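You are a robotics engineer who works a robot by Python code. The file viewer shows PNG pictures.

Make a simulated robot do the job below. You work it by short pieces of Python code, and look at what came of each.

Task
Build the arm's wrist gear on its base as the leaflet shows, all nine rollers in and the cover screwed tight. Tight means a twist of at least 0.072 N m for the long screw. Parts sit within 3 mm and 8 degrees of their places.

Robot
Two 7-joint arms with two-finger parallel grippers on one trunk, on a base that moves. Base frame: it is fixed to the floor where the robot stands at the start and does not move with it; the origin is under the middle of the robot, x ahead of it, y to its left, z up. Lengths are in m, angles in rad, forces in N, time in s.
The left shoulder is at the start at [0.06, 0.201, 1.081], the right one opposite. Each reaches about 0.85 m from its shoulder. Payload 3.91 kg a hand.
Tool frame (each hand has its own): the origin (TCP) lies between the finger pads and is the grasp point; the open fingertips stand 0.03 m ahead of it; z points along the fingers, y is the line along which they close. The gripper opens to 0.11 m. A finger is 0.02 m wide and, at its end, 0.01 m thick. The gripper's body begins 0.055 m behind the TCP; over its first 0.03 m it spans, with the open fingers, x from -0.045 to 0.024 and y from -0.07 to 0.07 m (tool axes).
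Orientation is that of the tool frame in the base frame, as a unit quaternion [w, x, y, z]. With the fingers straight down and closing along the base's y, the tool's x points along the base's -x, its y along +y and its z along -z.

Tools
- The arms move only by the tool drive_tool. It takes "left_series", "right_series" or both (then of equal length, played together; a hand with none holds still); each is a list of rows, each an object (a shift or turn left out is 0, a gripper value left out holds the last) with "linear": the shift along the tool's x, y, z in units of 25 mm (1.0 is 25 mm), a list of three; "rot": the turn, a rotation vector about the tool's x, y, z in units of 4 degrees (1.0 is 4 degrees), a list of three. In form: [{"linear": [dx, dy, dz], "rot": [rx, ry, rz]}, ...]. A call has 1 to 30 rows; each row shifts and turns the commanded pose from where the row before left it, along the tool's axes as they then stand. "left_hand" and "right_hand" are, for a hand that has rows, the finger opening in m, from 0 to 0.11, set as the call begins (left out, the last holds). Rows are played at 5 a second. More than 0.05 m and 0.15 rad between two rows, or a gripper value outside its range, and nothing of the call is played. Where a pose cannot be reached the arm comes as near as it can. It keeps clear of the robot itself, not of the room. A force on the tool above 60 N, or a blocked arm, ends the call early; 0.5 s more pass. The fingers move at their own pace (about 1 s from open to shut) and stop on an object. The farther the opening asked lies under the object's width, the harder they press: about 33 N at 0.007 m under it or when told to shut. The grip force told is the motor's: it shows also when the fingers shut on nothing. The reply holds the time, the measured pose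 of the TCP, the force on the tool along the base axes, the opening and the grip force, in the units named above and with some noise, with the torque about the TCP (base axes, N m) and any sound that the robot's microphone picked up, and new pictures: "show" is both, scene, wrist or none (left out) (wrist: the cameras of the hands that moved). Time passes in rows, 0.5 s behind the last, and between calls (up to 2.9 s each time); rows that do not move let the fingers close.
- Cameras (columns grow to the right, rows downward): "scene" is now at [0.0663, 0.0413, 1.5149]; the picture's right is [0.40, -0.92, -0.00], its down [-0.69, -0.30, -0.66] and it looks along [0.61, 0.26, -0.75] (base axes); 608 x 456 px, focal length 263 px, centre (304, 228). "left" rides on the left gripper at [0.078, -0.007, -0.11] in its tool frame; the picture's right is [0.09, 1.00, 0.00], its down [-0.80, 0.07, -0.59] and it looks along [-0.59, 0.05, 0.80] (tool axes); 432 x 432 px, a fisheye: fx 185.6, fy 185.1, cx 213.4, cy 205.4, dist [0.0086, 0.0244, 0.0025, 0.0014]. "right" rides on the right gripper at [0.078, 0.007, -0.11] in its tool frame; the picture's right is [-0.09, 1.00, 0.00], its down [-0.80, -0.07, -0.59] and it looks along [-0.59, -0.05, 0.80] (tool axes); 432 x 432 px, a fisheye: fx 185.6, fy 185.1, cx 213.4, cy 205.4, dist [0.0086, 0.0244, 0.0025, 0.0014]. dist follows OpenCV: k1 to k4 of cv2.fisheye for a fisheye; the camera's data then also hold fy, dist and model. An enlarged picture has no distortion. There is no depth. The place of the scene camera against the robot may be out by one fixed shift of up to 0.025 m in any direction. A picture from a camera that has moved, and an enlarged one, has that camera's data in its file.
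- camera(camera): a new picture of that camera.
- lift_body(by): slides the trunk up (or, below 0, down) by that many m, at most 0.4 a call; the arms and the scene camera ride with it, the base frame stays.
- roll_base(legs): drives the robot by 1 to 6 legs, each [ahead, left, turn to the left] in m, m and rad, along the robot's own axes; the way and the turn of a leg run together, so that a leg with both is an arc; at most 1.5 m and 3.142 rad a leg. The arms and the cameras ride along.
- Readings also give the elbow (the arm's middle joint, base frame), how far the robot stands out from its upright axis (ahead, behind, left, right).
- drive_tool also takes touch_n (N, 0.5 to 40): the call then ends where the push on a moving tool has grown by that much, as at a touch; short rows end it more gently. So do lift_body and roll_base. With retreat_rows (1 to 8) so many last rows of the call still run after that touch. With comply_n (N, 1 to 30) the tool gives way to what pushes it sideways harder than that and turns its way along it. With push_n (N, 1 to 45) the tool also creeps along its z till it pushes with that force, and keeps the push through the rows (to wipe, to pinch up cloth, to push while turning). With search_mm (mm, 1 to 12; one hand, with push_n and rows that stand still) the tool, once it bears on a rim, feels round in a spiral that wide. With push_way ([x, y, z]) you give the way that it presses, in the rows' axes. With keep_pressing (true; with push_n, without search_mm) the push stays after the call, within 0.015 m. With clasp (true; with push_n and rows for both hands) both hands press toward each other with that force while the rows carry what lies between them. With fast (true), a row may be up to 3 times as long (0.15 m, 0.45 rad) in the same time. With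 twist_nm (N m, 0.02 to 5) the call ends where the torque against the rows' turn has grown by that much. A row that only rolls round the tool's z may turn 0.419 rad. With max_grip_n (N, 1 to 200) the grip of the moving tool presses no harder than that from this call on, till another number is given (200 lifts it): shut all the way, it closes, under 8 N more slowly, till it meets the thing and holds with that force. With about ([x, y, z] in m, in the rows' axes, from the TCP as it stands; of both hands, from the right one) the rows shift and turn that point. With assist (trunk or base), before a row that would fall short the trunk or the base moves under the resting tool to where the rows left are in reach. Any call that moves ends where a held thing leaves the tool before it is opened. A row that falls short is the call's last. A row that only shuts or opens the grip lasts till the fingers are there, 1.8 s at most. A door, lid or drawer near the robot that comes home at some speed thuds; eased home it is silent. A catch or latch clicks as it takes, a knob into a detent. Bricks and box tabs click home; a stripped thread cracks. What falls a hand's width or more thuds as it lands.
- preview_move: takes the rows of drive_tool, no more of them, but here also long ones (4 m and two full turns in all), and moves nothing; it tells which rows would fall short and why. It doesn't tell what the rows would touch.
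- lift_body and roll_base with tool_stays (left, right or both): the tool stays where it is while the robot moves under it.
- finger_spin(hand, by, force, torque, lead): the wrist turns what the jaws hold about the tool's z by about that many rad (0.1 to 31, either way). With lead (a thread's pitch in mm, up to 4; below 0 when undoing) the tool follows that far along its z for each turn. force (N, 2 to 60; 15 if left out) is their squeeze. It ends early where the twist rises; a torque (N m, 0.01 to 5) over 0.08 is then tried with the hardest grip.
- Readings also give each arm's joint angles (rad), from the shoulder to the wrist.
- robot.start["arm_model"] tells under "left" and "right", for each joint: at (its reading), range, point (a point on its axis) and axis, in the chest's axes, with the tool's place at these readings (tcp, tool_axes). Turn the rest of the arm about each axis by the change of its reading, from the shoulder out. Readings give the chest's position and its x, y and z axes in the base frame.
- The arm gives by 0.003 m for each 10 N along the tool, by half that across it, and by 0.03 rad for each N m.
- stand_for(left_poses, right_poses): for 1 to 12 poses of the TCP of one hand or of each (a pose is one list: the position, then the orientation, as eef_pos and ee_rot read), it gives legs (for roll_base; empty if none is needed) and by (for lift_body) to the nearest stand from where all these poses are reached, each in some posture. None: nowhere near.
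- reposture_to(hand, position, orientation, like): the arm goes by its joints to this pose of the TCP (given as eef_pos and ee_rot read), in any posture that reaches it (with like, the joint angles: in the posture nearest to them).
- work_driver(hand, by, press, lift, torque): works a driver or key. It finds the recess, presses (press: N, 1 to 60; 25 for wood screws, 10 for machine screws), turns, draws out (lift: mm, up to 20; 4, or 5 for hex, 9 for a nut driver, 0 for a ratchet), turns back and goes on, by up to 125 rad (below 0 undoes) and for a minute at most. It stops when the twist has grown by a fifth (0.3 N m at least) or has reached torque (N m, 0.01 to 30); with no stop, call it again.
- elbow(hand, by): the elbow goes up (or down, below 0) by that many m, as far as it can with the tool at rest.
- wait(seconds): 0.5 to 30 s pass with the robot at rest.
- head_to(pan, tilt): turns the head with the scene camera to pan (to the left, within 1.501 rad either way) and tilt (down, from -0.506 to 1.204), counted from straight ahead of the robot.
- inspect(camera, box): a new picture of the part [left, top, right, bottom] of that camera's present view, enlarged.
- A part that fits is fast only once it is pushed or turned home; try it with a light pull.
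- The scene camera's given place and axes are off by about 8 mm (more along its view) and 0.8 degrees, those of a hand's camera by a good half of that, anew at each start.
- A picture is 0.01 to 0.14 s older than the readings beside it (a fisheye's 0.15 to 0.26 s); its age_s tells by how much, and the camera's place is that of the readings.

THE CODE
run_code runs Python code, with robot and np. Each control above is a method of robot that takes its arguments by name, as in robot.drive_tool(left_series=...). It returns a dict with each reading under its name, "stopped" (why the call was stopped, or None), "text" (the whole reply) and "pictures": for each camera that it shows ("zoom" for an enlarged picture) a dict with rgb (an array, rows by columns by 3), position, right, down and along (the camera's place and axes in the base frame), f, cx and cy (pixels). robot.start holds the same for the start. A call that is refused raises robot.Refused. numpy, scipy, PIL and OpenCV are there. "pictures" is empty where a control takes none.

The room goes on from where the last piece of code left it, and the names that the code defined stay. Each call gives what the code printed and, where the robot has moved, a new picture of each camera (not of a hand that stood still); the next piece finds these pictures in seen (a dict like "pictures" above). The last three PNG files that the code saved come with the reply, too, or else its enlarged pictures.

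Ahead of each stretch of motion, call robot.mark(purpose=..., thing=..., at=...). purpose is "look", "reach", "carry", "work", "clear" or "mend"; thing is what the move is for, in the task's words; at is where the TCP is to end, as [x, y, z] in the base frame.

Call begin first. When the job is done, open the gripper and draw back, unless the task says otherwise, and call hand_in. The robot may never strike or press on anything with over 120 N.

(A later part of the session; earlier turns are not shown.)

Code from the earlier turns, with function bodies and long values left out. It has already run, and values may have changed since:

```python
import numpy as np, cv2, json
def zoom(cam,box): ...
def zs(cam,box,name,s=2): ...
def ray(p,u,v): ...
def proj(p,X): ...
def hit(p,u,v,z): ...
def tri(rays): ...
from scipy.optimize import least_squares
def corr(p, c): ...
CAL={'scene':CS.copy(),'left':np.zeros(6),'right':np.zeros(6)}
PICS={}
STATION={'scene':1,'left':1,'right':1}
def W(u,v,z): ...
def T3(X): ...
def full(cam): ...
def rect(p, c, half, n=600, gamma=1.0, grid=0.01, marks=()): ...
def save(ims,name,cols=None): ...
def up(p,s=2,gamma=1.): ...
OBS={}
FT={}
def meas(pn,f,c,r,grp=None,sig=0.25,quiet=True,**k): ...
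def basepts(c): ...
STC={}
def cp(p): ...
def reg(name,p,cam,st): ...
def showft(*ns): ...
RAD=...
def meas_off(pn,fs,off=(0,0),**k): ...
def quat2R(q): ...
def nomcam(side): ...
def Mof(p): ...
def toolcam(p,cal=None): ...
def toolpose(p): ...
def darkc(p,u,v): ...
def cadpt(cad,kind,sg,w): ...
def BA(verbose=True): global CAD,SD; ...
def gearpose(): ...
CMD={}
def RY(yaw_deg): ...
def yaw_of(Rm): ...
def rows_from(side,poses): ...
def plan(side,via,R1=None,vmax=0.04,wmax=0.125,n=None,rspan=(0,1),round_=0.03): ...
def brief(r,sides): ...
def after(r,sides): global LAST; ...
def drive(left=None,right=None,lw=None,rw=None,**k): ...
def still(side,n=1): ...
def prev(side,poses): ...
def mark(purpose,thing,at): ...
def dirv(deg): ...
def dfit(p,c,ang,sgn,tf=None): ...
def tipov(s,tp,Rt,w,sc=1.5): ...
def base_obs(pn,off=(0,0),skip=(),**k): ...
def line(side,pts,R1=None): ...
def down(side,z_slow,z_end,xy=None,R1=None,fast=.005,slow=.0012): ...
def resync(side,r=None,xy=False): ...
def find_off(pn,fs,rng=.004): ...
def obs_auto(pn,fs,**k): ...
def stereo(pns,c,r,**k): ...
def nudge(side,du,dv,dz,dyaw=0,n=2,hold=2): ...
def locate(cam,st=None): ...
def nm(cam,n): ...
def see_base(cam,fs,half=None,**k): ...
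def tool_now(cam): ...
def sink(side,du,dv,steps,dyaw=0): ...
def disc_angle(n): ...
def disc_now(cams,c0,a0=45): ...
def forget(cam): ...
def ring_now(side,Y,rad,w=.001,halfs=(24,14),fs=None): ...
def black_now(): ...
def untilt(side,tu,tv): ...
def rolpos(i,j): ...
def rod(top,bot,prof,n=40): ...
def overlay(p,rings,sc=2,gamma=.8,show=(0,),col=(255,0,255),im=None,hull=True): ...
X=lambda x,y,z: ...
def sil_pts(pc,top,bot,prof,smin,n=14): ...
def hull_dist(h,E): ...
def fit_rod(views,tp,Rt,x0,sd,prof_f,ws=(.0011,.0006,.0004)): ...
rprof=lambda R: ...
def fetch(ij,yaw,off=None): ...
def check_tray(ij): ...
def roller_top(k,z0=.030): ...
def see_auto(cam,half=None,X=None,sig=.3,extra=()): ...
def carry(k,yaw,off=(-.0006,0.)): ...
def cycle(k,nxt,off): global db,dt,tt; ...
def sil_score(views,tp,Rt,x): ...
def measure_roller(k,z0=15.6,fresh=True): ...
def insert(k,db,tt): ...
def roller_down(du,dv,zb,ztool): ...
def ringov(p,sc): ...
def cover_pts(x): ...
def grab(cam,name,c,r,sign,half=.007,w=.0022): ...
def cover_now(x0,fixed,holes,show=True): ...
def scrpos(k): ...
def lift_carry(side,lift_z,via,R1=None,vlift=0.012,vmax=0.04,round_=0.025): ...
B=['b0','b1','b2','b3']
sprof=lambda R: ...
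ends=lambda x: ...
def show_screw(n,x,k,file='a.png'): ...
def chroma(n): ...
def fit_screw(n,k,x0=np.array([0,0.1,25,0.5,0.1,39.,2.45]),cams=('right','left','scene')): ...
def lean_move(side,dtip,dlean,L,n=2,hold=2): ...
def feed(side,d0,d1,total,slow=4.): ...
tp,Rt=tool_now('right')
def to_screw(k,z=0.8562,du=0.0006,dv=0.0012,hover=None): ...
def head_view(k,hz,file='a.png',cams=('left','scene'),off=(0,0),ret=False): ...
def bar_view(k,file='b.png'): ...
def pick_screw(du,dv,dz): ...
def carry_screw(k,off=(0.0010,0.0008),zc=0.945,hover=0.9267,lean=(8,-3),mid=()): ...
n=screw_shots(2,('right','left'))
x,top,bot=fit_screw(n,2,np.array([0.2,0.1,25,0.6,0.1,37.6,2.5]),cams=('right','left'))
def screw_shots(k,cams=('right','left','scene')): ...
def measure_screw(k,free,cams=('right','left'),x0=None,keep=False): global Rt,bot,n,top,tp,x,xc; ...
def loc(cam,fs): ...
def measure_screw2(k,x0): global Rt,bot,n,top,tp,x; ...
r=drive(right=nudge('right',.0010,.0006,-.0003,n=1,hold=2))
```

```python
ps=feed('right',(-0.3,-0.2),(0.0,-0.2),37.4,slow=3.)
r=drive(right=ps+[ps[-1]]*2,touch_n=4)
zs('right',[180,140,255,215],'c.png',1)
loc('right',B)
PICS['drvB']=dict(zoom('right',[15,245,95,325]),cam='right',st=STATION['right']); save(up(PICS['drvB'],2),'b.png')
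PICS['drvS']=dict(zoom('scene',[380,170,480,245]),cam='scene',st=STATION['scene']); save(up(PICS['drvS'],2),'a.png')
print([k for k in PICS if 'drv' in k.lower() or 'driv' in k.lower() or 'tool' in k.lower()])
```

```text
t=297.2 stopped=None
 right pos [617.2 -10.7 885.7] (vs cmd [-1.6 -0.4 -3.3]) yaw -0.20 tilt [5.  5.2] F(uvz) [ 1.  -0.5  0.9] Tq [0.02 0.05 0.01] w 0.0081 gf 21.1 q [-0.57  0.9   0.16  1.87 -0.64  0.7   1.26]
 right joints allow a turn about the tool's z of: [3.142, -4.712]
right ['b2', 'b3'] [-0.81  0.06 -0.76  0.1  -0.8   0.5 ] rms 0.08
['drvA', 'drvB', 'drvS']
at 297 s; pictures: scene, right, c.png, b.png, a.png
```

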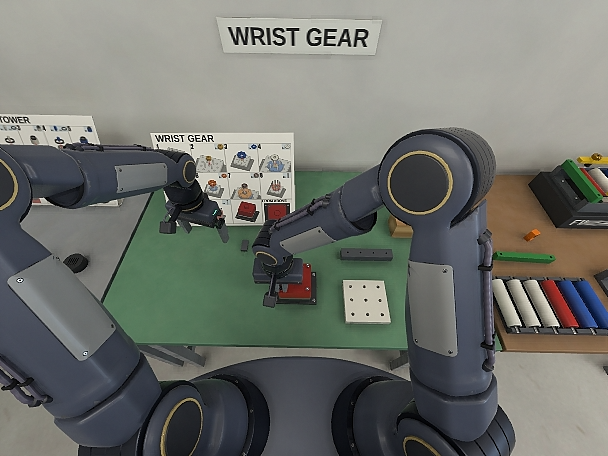

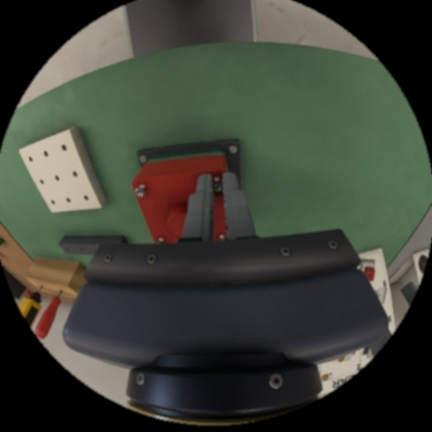

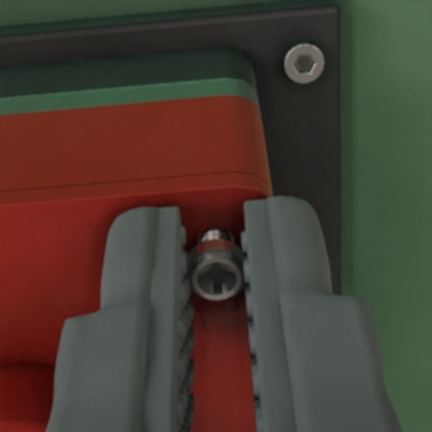

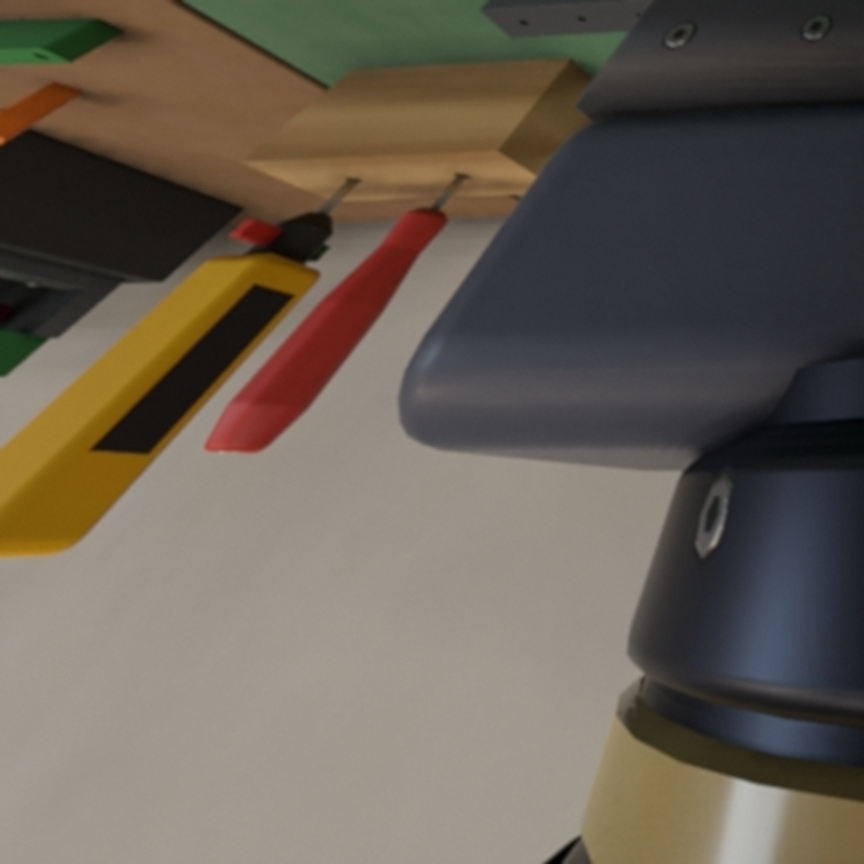

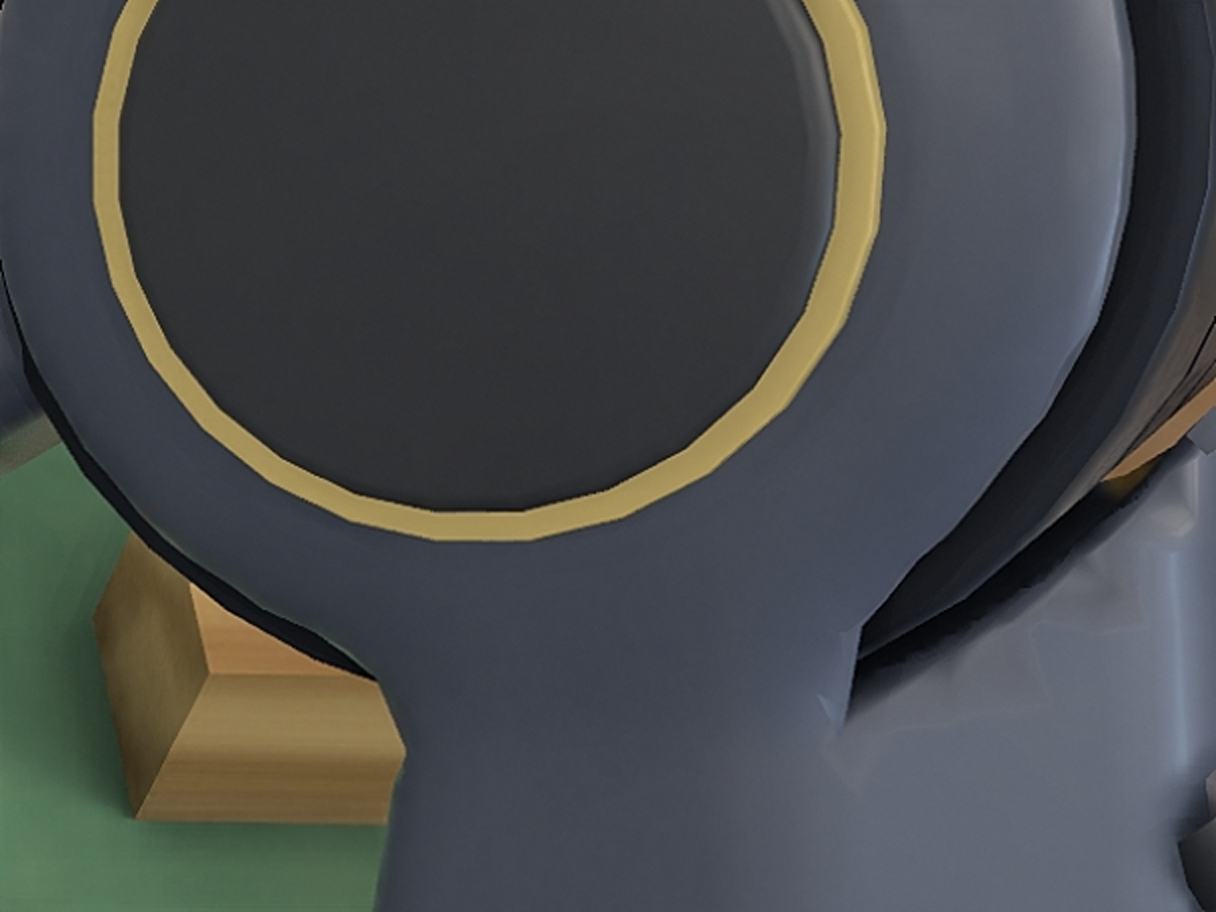

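```python
def tri2(obs):
    X,e=tri([ray(cp(PICS[n_]),u/s,v/s) for n_,u,v,s in obs]); return T3(X),np.round(np.array(e)*1e3,1)
pts={'ybit':((405,132),(352,181)),'rbit':((507,126),(461,177)),'pad1':((332,216),(256,285)),'pad2':((358,228),(294,294)),'pad3':((243,353),(149,453)),'pad4':((199,346),(91,449)),
 'ytop':((180,431),(72,545)),'rtop':((322,349),(232,449)),'blk1':((312,111),(250,161)),'blk2':((543,97),(500,150)),'blk3':((602,23),(568,60)),'blk4':((398,36),(353,72)),'bar':((326,168),(256,232))}
for k,(a,b) in pts.items():
    X,e=tri2([('drvA',*a,2),('drvB',*b,2)]); print(k,(X*1e3).round(1),e)
for k in ('blk3','blk4'): print(k,'on table',(T3(hit(cp(PICS['drvA']),pts[k][0][0]/2,pts[k][0][1]/2,.7845))*1e3).round(1),(T3(hit(cp(PICS['drvB']),pts[k][1][0]/2,pts[k][1][1]/2,.7845))*1e3).round(1))
print('scene corner',(T3(hit(cp(PICS['drvS']),136/2,820/2,.7845))*1e3).round(1),(T3(hit(cp(PICS['drvS']),94/2,620/2,.7845))*1e3).round(1))
print(PICS['drvA']['f'],[ (k,PICS[k].get('cam'),PICS[k]['rgb'].shape,round(PICS[k]['f'])) for k in PICS if PICS[k].get('cam')=='scene' and PICS[k]['f']<1500][:20])
```

```text
ybit [ 868.9 -496.6  856.5] [0.3 0.3]
rbit [ 860.  -400.3  860.6] [0.3 0.3]
pad1 [ 852.1 -465.8  919.3] [0.9 0.9]
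pad2 [ 883.8 -480.4  916.3] [0. 0.]
pad3 [ 869.7 -461.1  980.9] [0.4 0.4]
pad4 [ 851.7 -468.8  980.4] [0.3 0.3]
ytop [ 889.3 -483.4 1008.1] [0. 0.]
rtop [ 869.  -413.9  979.9] [0.6 0.6]
blk1 [ 836.3 -545.1  854.4] [0.2 0.2]
blk2 [ 826.6 -348.6  858.9] [0.6 0.6]
blk3 [ 829.6 -353.4  792.1] [0.5 0.5]
blk4 [ 842.1 -558.4  782.9] [0.3 0.3]
bar [ 832.4 -474.7  898.4] [0.3 0.3]
blk3 on table [ 839.2 -364.   784.5] [ 839.9 -366.5  784.5]
blk4 on table [ 839.9 -555.1  784.5] [ 840.1 -554.2  784.5]
scene corner [ 836.4 -361.8  784.5] [ 905.2 -361.7  784.5]
228.1 [('tmp', 'scene', (456, 608, 3), 263)]
at 297 s; pictures: none, as the robot has not moved
```

```python
def hit_u(p,px,py,u):
    o,d=ray(cp(p),px,py); o=T3(o); d=T3(d); return o+d*(u-o[0])/d[0]
def hit_v(p,px,py,v):
    o,d=ray(cp(p),px,py); o=T3(o); d=T3(d); return o+d*(v-o[1])/d[1]
for k in ('ybit','rbit','rtop'):
    print(k,[(hit_u(PICS[n_],q[0]/2,q[1]/2,.872)*1e3).round(1) for n_,q in zip(('drvA','drvB'),pts[k])])
for k in ('pad1','pad2','pad3','pad4','ytop'):
    print(k,[(hit_v(PICS[n_],q[0]/2,q[1]/2,-.483)*1e3).round(1) for n_,q in zip(('drvA','drvB'),pts[k])])
p0=T3(CMD['right'][0])
ps=lift_carry('right',p0[2]+.012,[(p0[0],p0[1],0.95),(0.76,-0.42,1.05),(0.868,-0.502,1.05)],R1=RY(0),round_=0.08)
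prev('right',ps)
keep=CMD['right']; 
prev('right',ps+[(W(0.872,-0.502,z),RY(0)) for z in (1.0,0.96)])
```

```text
ybit [array([ 872. , -500.6,  855. ]), array([ 872. , -501.9,  855. ])]
rbit [array([ 872. , -414.5,  854.2]), array([ 872. , -415.6,  855.3])]
rtop [array([ 872. , -416.6,  979.5]), array([ 872. , -418.6,  979.7])]
pad1 [array([ 865., -483.,  915.]), array([ 862.6, -483. ,  916.5])]
pad2 [array([ 885.7, -483. ,  915.7]), array([ 885.7, -483. ,  915.9])]
pad3 [array([ 885.2, -483. ,  978.4]), array([ 886.1, -483. ,  980.2])]
pad4 [array([ 861.8, -483. ,  978.8]), array([ 860.9, -483. ,  979.9])]
ytop [array([ 888.9, -483. , 1008.2]), array([ 889. , -483. , 1008.1])]
22 every row is in reach
24 every row is in reach
at 297 s; pictures: scene
```

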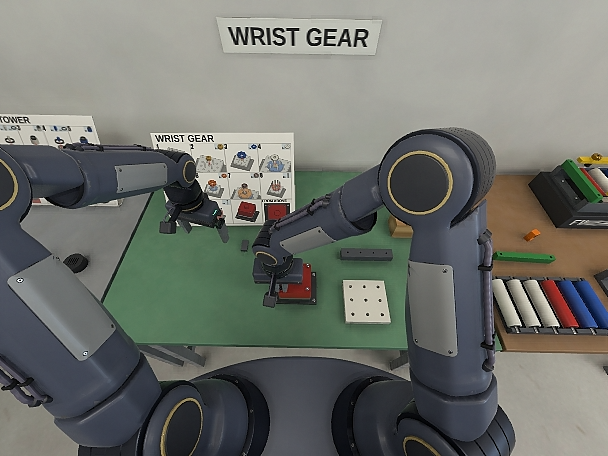

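```python
p0=T3(CMD['right'][0])
mark('clear','screw',(p0[0],p0[1],0.93))
r=drive(right=still('right',1),rw=0.018)
mark('reach','electric screwdriver',(0.872,-0.502,0.965))
ps=lift_carry('right',p0[2]+.012,[(p0[0],p0[1],0.96),(0.76,-0.40,1.052),(0.866,-0.501,1.052)],R1=RY(0),round_=0.08)
r=drive(right=ps+[ps[-1]]*2,rw=0.062)
loc('left',['b0','b3']); loc('scene',B)
zs('left',[25,105,95,175],'b.png',2)
zs('right',[150,110,285,245],'a.png',2)
```

```text
t=298.3 stopped=None
 right pos [616.9 -10.2 885.6] (vs cmd [-1.8  0.2 -3.4]) yaw -0.20 tilt [2.7 3.6] F(uvz) [-0.2 -0.   0.9] Tq [ 0.01 -0.04  0.01] w 0.0181 gf 0.1 q [-0.57  0.91  0.17  1.87 -0.64  0.7   1.26]
 right joints allow a turn about the tool's z of: [3.142, -4.712]
t=303.2 stopped=None
 right pos [ 863.5 -502.1 1051. ] (vs cmd [-2.5 -1.1 -1. ]) yaw 0.04 tilt [0.3 2. ] F(uvz) [ 0.5  0.3 -0.6] Tq [ 0.01 -0.    0.  ] w 0.0620 gf 0.0 q [ 0.33  0.8   0.09  0.74 -0.4   1.5  -0.26]
 right joints allow a turn about the tool's z of: [3.491, -2.793]
left ['b0', 'b3'] [ 0.07 -0.51  1.12  0.23  0.83 -0.11] rms 0.06
scene ['b0', 'b1', 'b2', 'b3'] [-0.01 -0.11  0.29 -0.08  0.04 -0.06] rms 0.7
at 303 s; pictures: scene, right, b.png, a.png
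```

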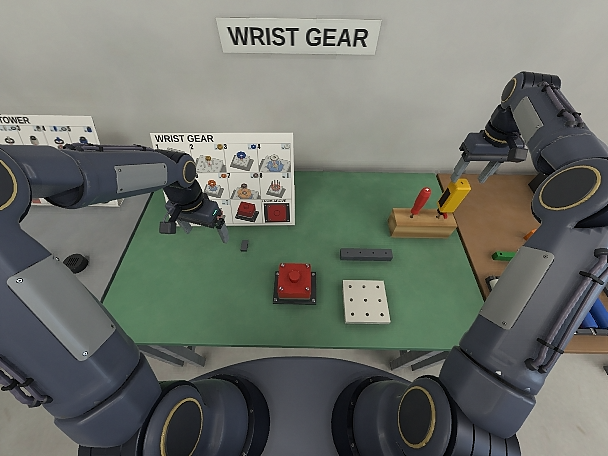

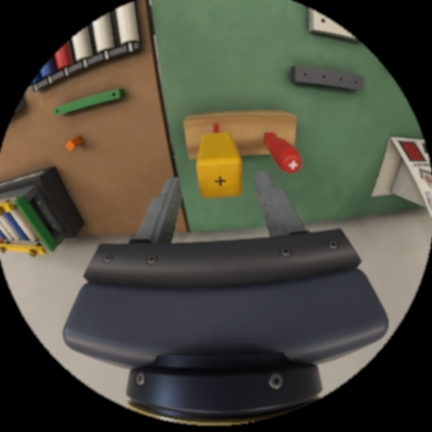

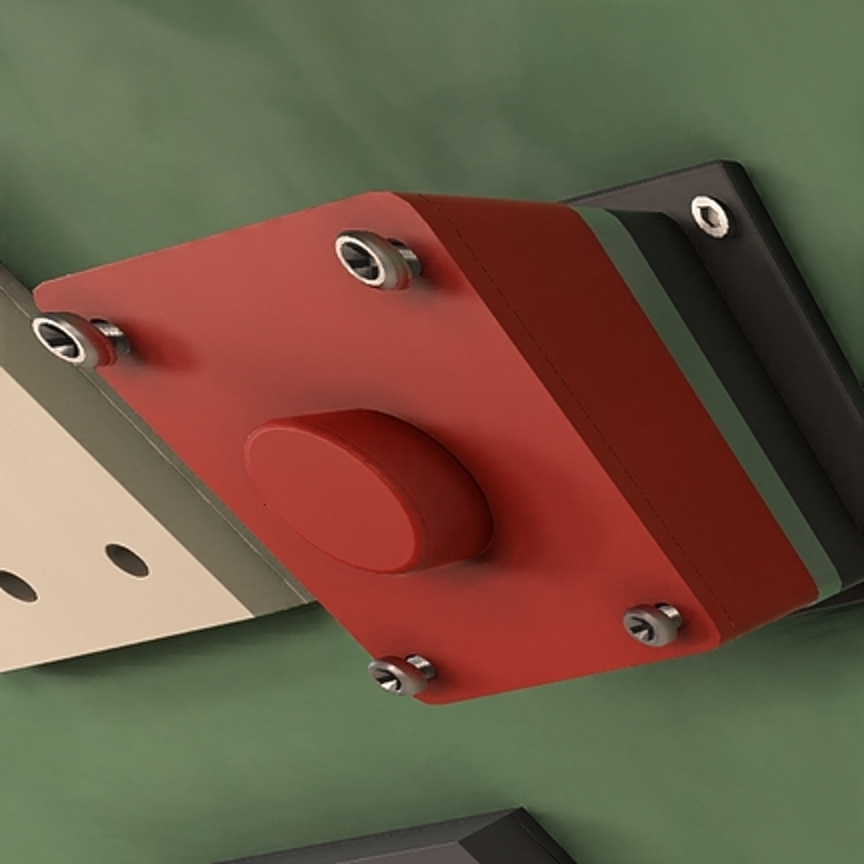

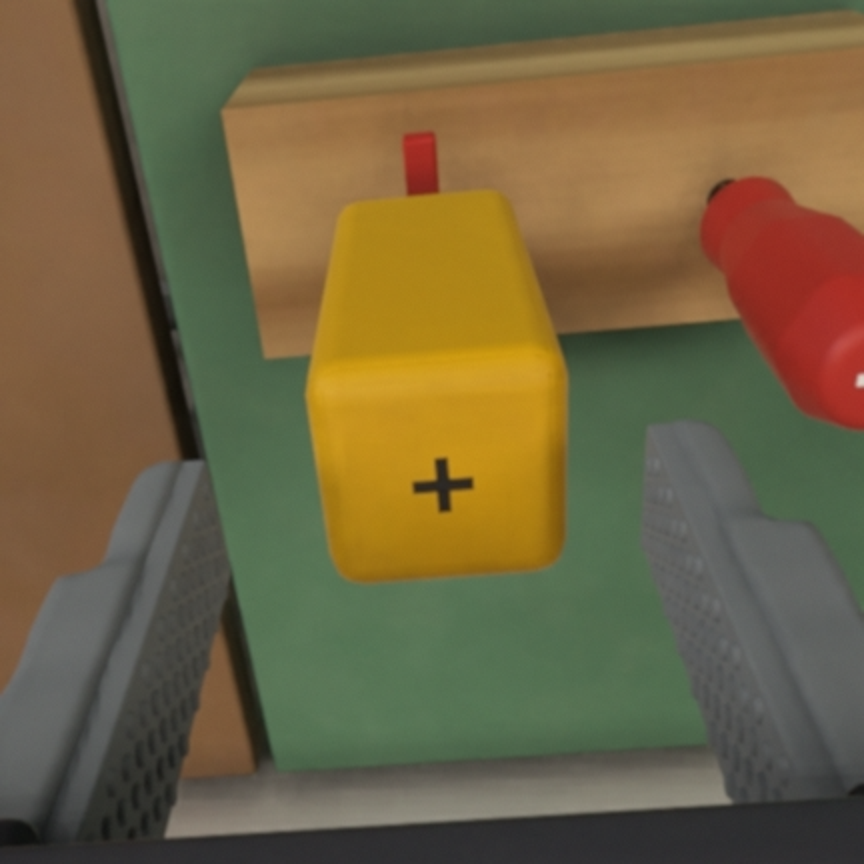

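```python
PICS['drvC']=dict(zoom('right',[180,115,260,205]),cam='right',st=STATION['right']); save(up(PICS['drvC'],2),'b.png')
PICS['drvS2']=dict(zoom('scene',[405,165,485,230]),cam='scene',st=STATION['scene']); save(up(PICS['drvS2'],2),'a.png')
save([head_view(k,.0077,ret=True,cams=('left',),off=(.0005,0))[0] for k in range(4)],'c.png',2)
```

```text
at 303 s; pictures: b.png, a.png, c.png
```

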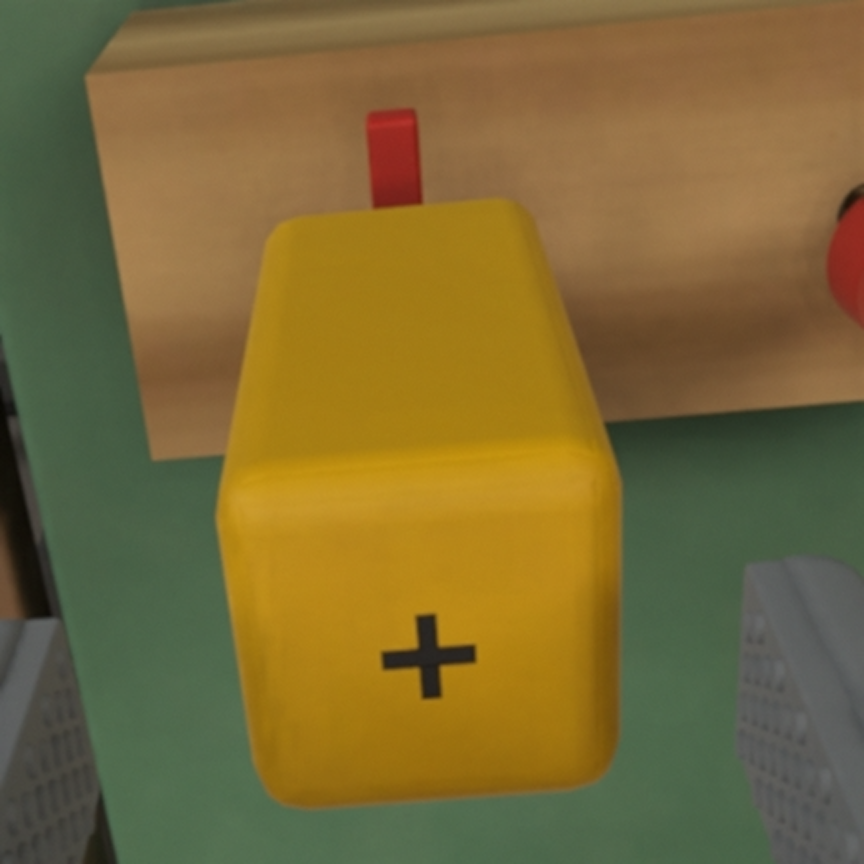

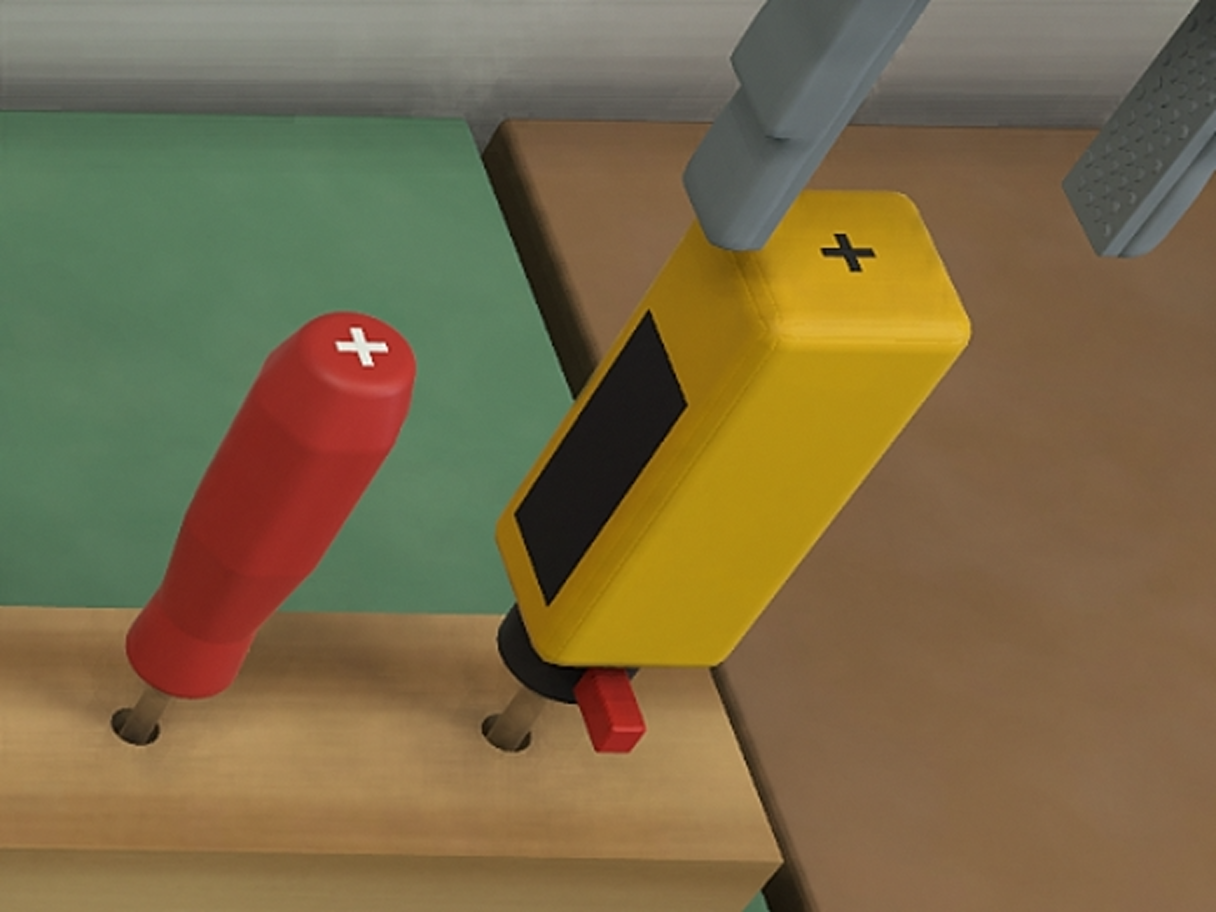

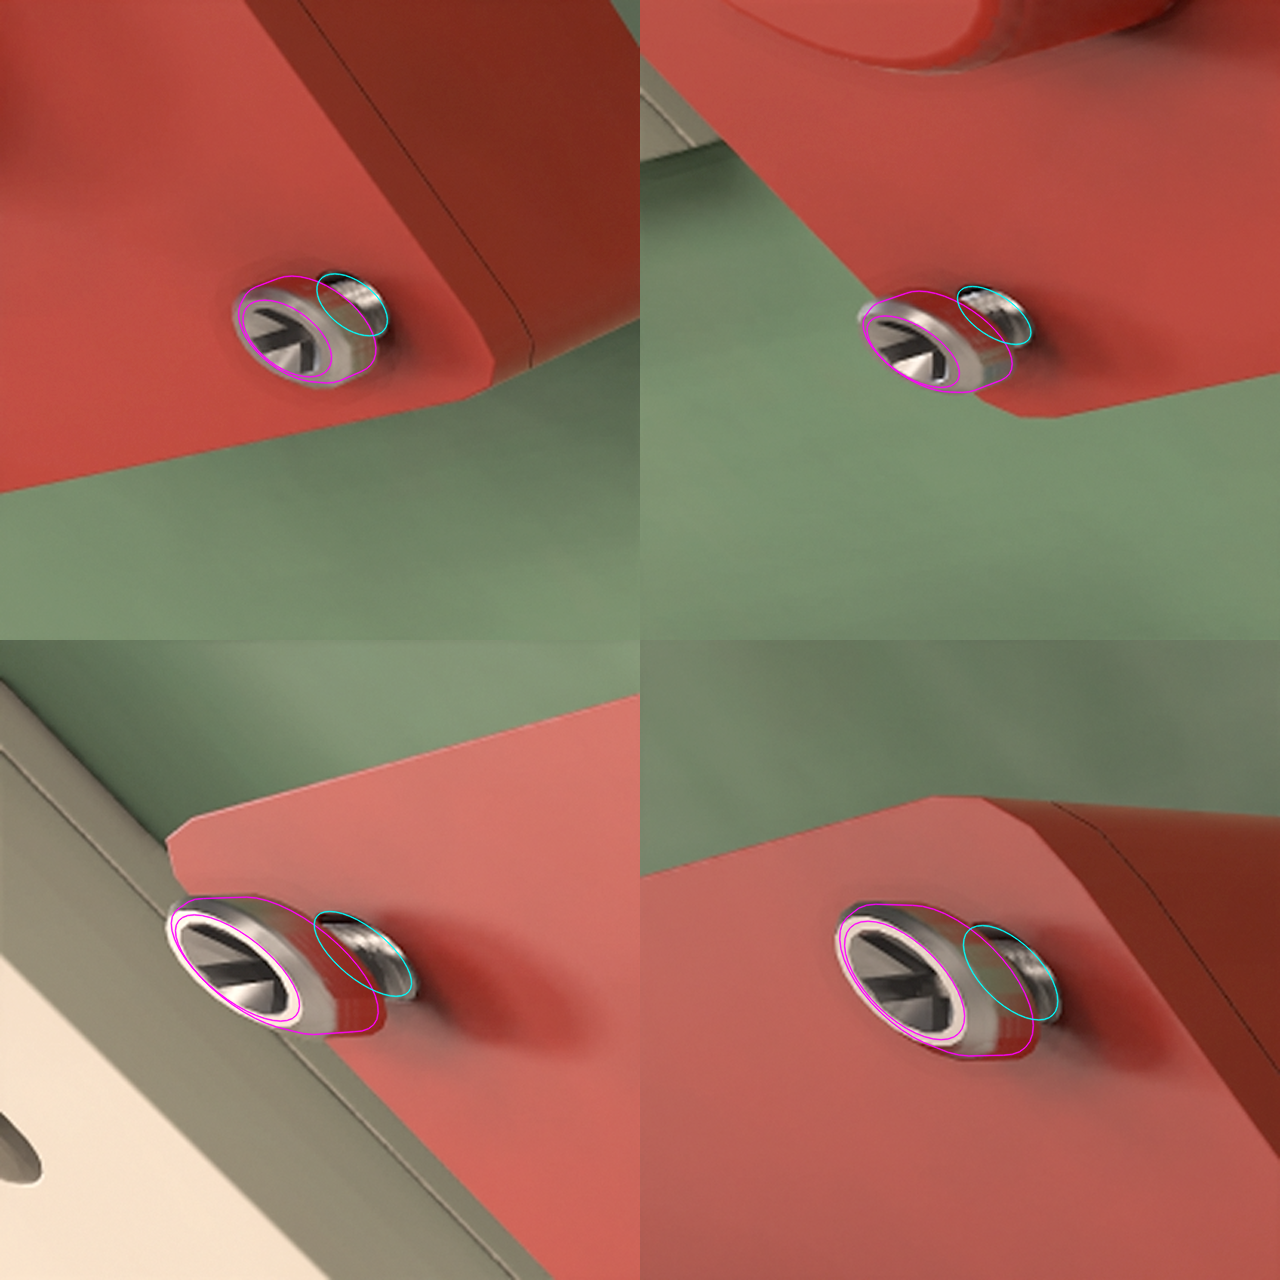

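```python
Xc,e=tri2([('drvC',428.5,656.5,2),('drvS2',848,252.5,2)]); print('cross',(Xc*1e3).round(2),e)
Xk,e=tri2([('drvC',87,76,2),('drvS2',782,861,2)]); print('corner',(Xk*1e3).round(2),e)
Xk2,e=tri2([('drvC',87,76,2),('drvS2',782,861,2),('drvA',312,111,2),('drvB',250,161,2)]); print('corner',(Xk2*1e3).round(2),e)
Xh,e=tri2([('drvS2',506,732,2),('drvA',405,132,2),('drvB',352,181,2)]); print('hole',(Xh*1e3).round(2),e)
print('hole on top',(T3(hit(cp(PICS['drvS2']),253,366,Xk[2]))*1e3).round(2),'red',(T3(hit(cp(PICS['drvS2']),135/2,726/2,Xk[2]))*1e3).round(2))
print('corner2',(T3(hit(cp(PICS['drvC']),76,230,Xk[2]))*1e3).round(2))
Xb,e=tri2([('drvC',392,119,2),('drvS2',626,728,2)]); print('bar top end',(Xb*1e3).round(2),e)
tp,Rt=tool_now('right'); print('tool',(T3(tp)*1e3).round(2),'cmd',(T3(CMD['right'][0])*1e3).round(2),(T3(Rt[:,2])*1e3).round(1))
print('cross in tool frame',(Rt.T@(hit(cp(PICS['drvC']),428.5/2,656.5/2,Xc[2])-tp)*1e3).round(2))
def box_rings(c,hw,z0,z1,yaw=0,lean=(0,0)):
    out=[]
    for z in (z0,z1):
        pts=[]
        for a,b in ((1,1),(1,-1),(-1,-1),(-1,1)):
            for t in np.linspace(0,np.pi/2,6):
                pass
        ang=np.linspace(0,2*np.pi,48,endpoint=False); rr=.004
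        P_=np.c_[np.sign(np.cos(ang+1e-3))*(hw[0]-rr)+rr*np.cos(ang),np.sign(np.sin(ang+1e-3))*(hw[1]-rr)+rr*np.sin(ang)]
        P_=P_@np.array([[np.cos(yaw),np.sin(yaw)],[-np.sin(yaw),np.cos(yaw)]])
        out.append(np.array([W(c[0]+q[0]+lean[0]*(c[2]-z),c[1]+q[1]+lean[1]*(c[2]-z),z) for q in P_]))
    return out
rings=box_rings(Xc,(.019,.018),Xc[2]-.003,Xc[2]-.097)
save([overlay(PICS['drvC'],rings,2,show=(0,1)),overlay(PICS['drvS2'],rings,1.6,show=(0,1))],'a.png')
save(rect(PICS['drvC'],Xc,.03,700,grid=.005),'b.png')
```

```text
cross [ 870.93 -500.38 1008.08] [0.3 0.3]
corner [ 837.06 -552.67  852.1 ] [0.9 0.9]
corner [ 838.45 -552.09  852.25] [2.3 0.8 1.2 1.8]
hole [ 869.52 -497.39  856.29] [0.2 0.3 0.4]
hole on top [ 872.99 -500.02  852.1 ] red [ 873.02 -414.88  852.1 ]
corner2 [ 906.81 -553.69  852.1 ]
bar top end [ 840.6  -499.87  894.57] [1.1 1.1]
tool [ 864.   -502.75 1050.68] cmd [ 866. -501. 1052.] [    1.2     1.5 -1000. ]
cross in tool frame [-6.57  2.16 42.61]
at 303 s; pictures: a.png, b.png
```

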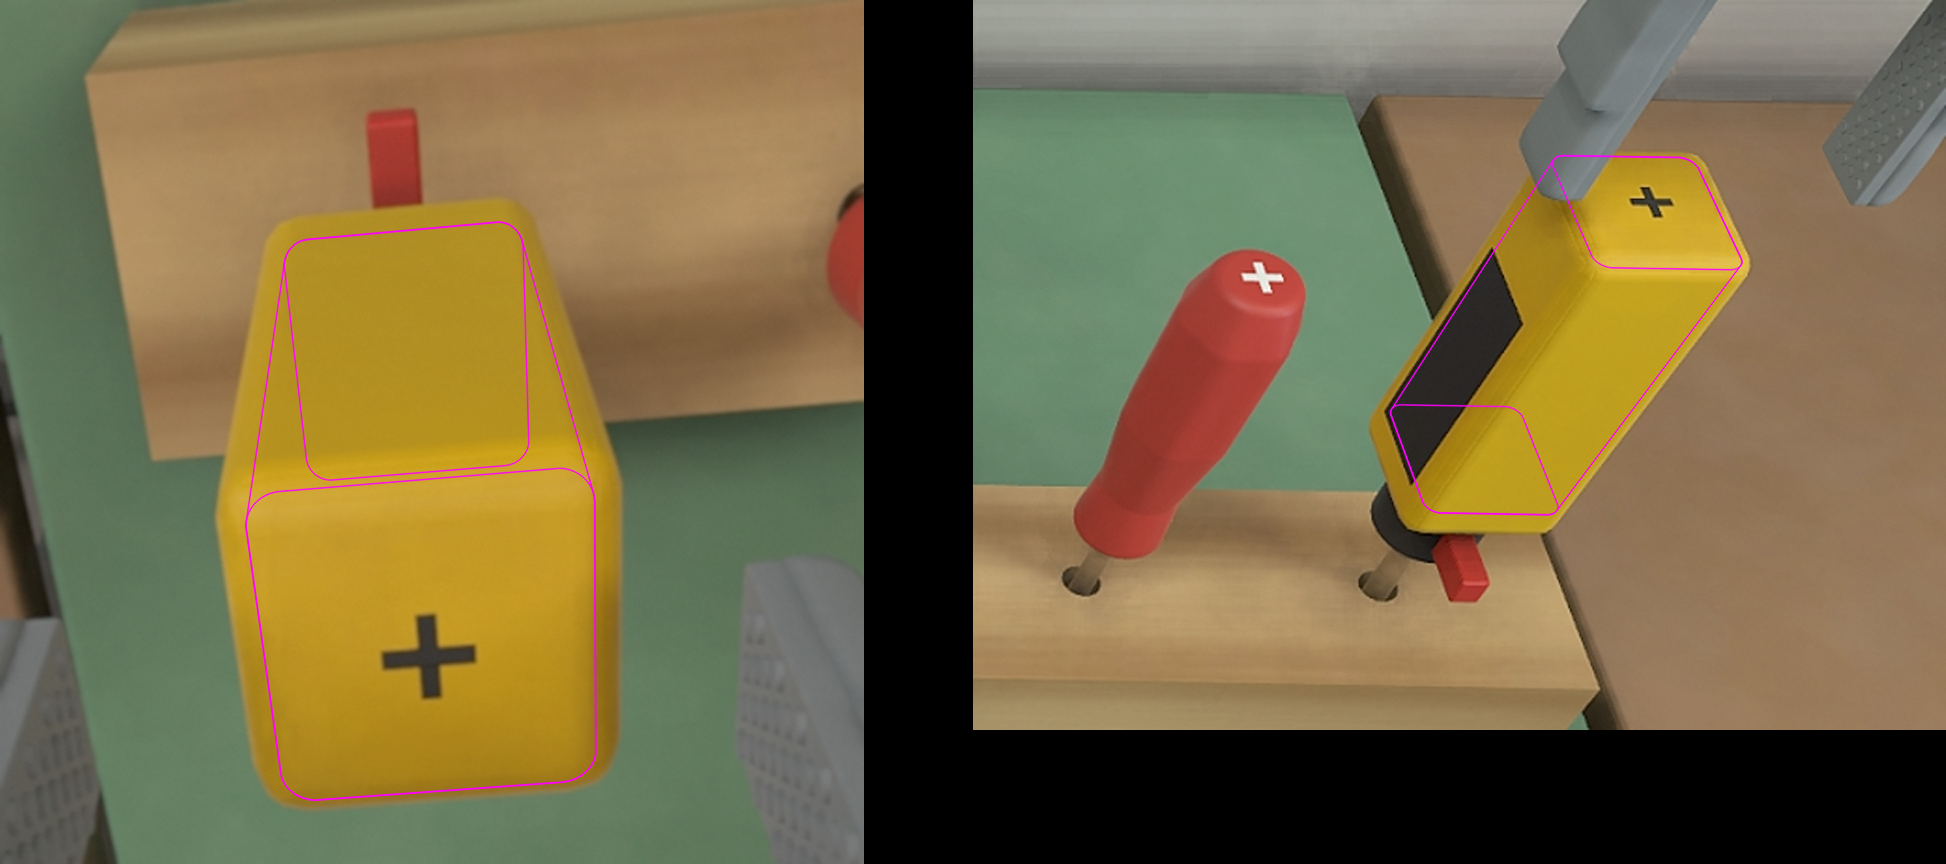

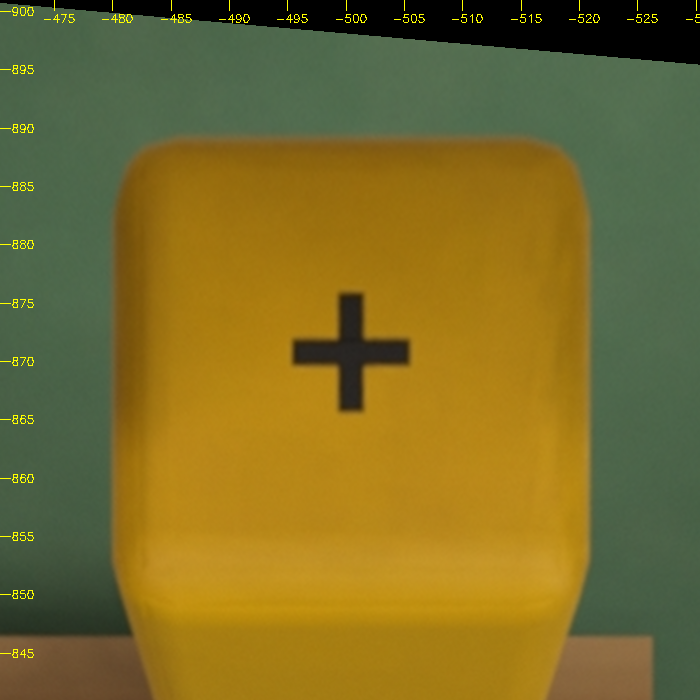

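```python
mark('reach','electric screwdriver',(0.8722,-0.4989,0.965))
ps=plan('right',[(0.8722,-0.4989,1.02),(0.8722,-0.4989,0.965)],vmax=0.025)
r=drive(right=ps+[ps[-1]]*2,rw=0.062)
PICS['drvD']=dict(zoom('right',[150,110,285,245]),cam='right',st=STATION['right']); save(up(PICS['drvD'],2),'a.png')
PICS['drvS3']=dict(zoom('scene',[405,165,485,230]),cam='scene',st=STATION['scene']); save(up(PICS['drvS3'],2),'b.png')
tp,Rt=tool_now('right'); print('tool',(T3(tp)*1e3).round(2),'cmd',(T3(CMD['right'][0])*1e3).round(2),(T3(Rt[:,2])*1e3).round(1))
```

```text
t=305.1 stopped=None
 right pos [ 870.8 -499.8  962.6] (vs cmd [-1.4 -0.9 -2.4]) yaw 0.04 tilt [0.3 2. ] F(uvz) [-0.2 -0.9 -0.4] Tq [ 0.01  0.03 -0.03] w 0.0620 gf 0.0 q [ 0.38  0.89  0.11  0.85 -0.43  1.31 -0.22]
 right joints allow a turn about the tool's z of: [3.491, -2.967]
tool [ 871.88 -501.11  964.04] cmd [ 872.2 -498.9  965. ] [    3.2     1.1 -1000. ]
at 305 s; pictures: scene, right, a.png, b.png
```

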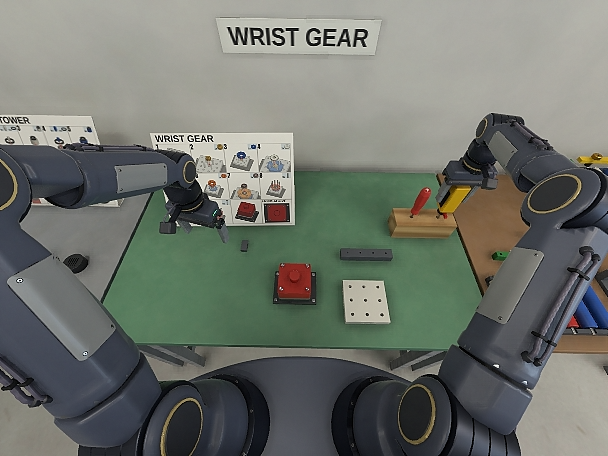

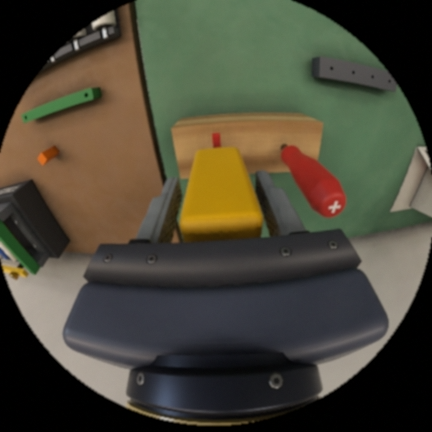

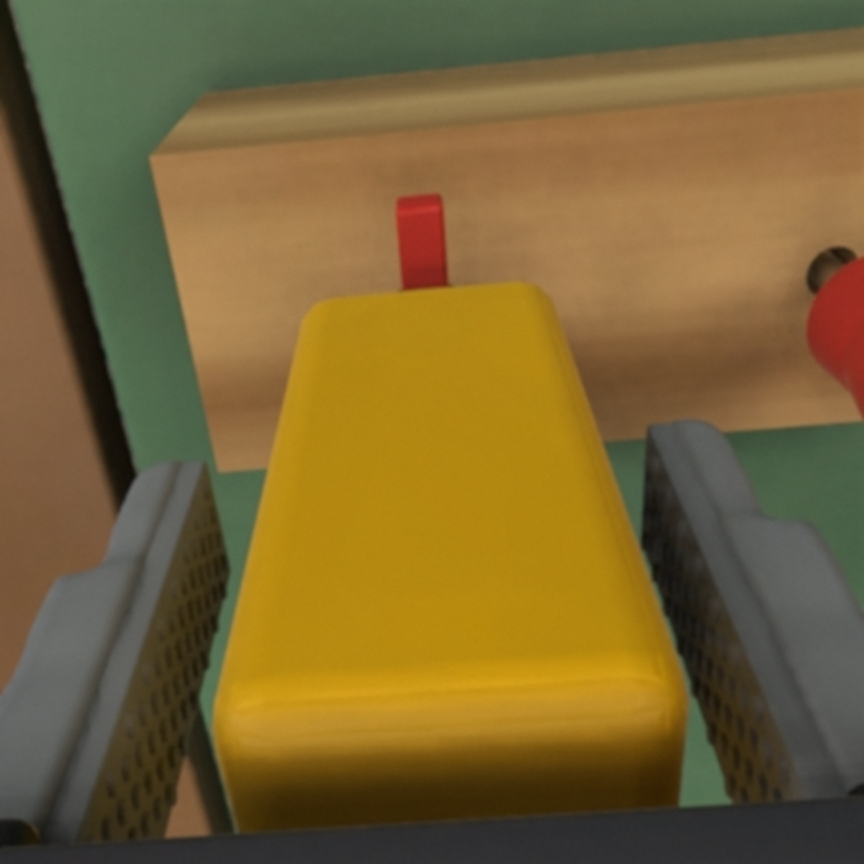

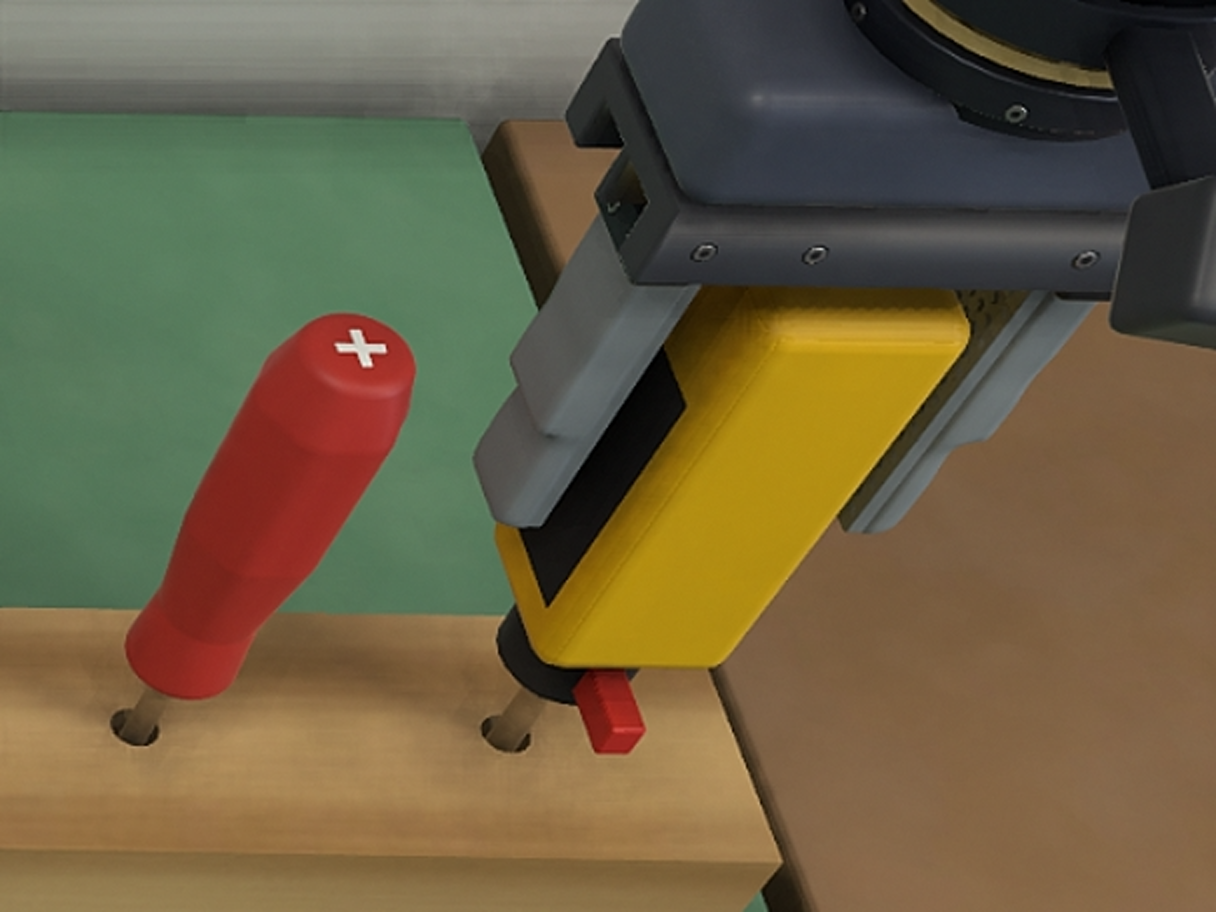

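```python
r=drive(right=still('right',3),rw=0.0,max_grip_n=200)
HOME=CMD['right']; HOMER=r
PICS['drvE']=dict(zoom('right',[150,90,330,200]),cam='right',st=STATION['right']); save(up(PICS['drvE'],2),'a.png')
PICS['drvS4']=dict(zoom('scene',[405,165,485,230]),cam='scene',st=STATION['scene']); save(up(PICS['drvS4'],2),'b.png')
p0=T3(CMD['right'][0]); s1=FT['c1']
ps=lift_carry('right',1.04,[(p0[0],p0[1],1.062),(0.76,-0.47,1.062),(s1[0]+.001,s1[1]+.001,1.062)],round_=0.05,vlift=0.02)
prev('right',ps)
```

```text
t=306.4 stopped=None
 right pos [ 870.9 -499.6  962.8] (vs cmd [-1.3 -0.7 -2.2]) yaw -0.07 tilt [3.  5.6] F(uvz) [-0.8  0.8  0. ] Tq [0.02 0.03 0.03] w 0.0421 gf 32.8 q [ 0.39  0.89  0.11  0.85 -0.43  1.31 -0.22]
 right joints allow a turn about the tool's z of: [3.491, -2.967]
22 every row is in reach
at 306 s; pictures: scene, right, a.png, b.png
```

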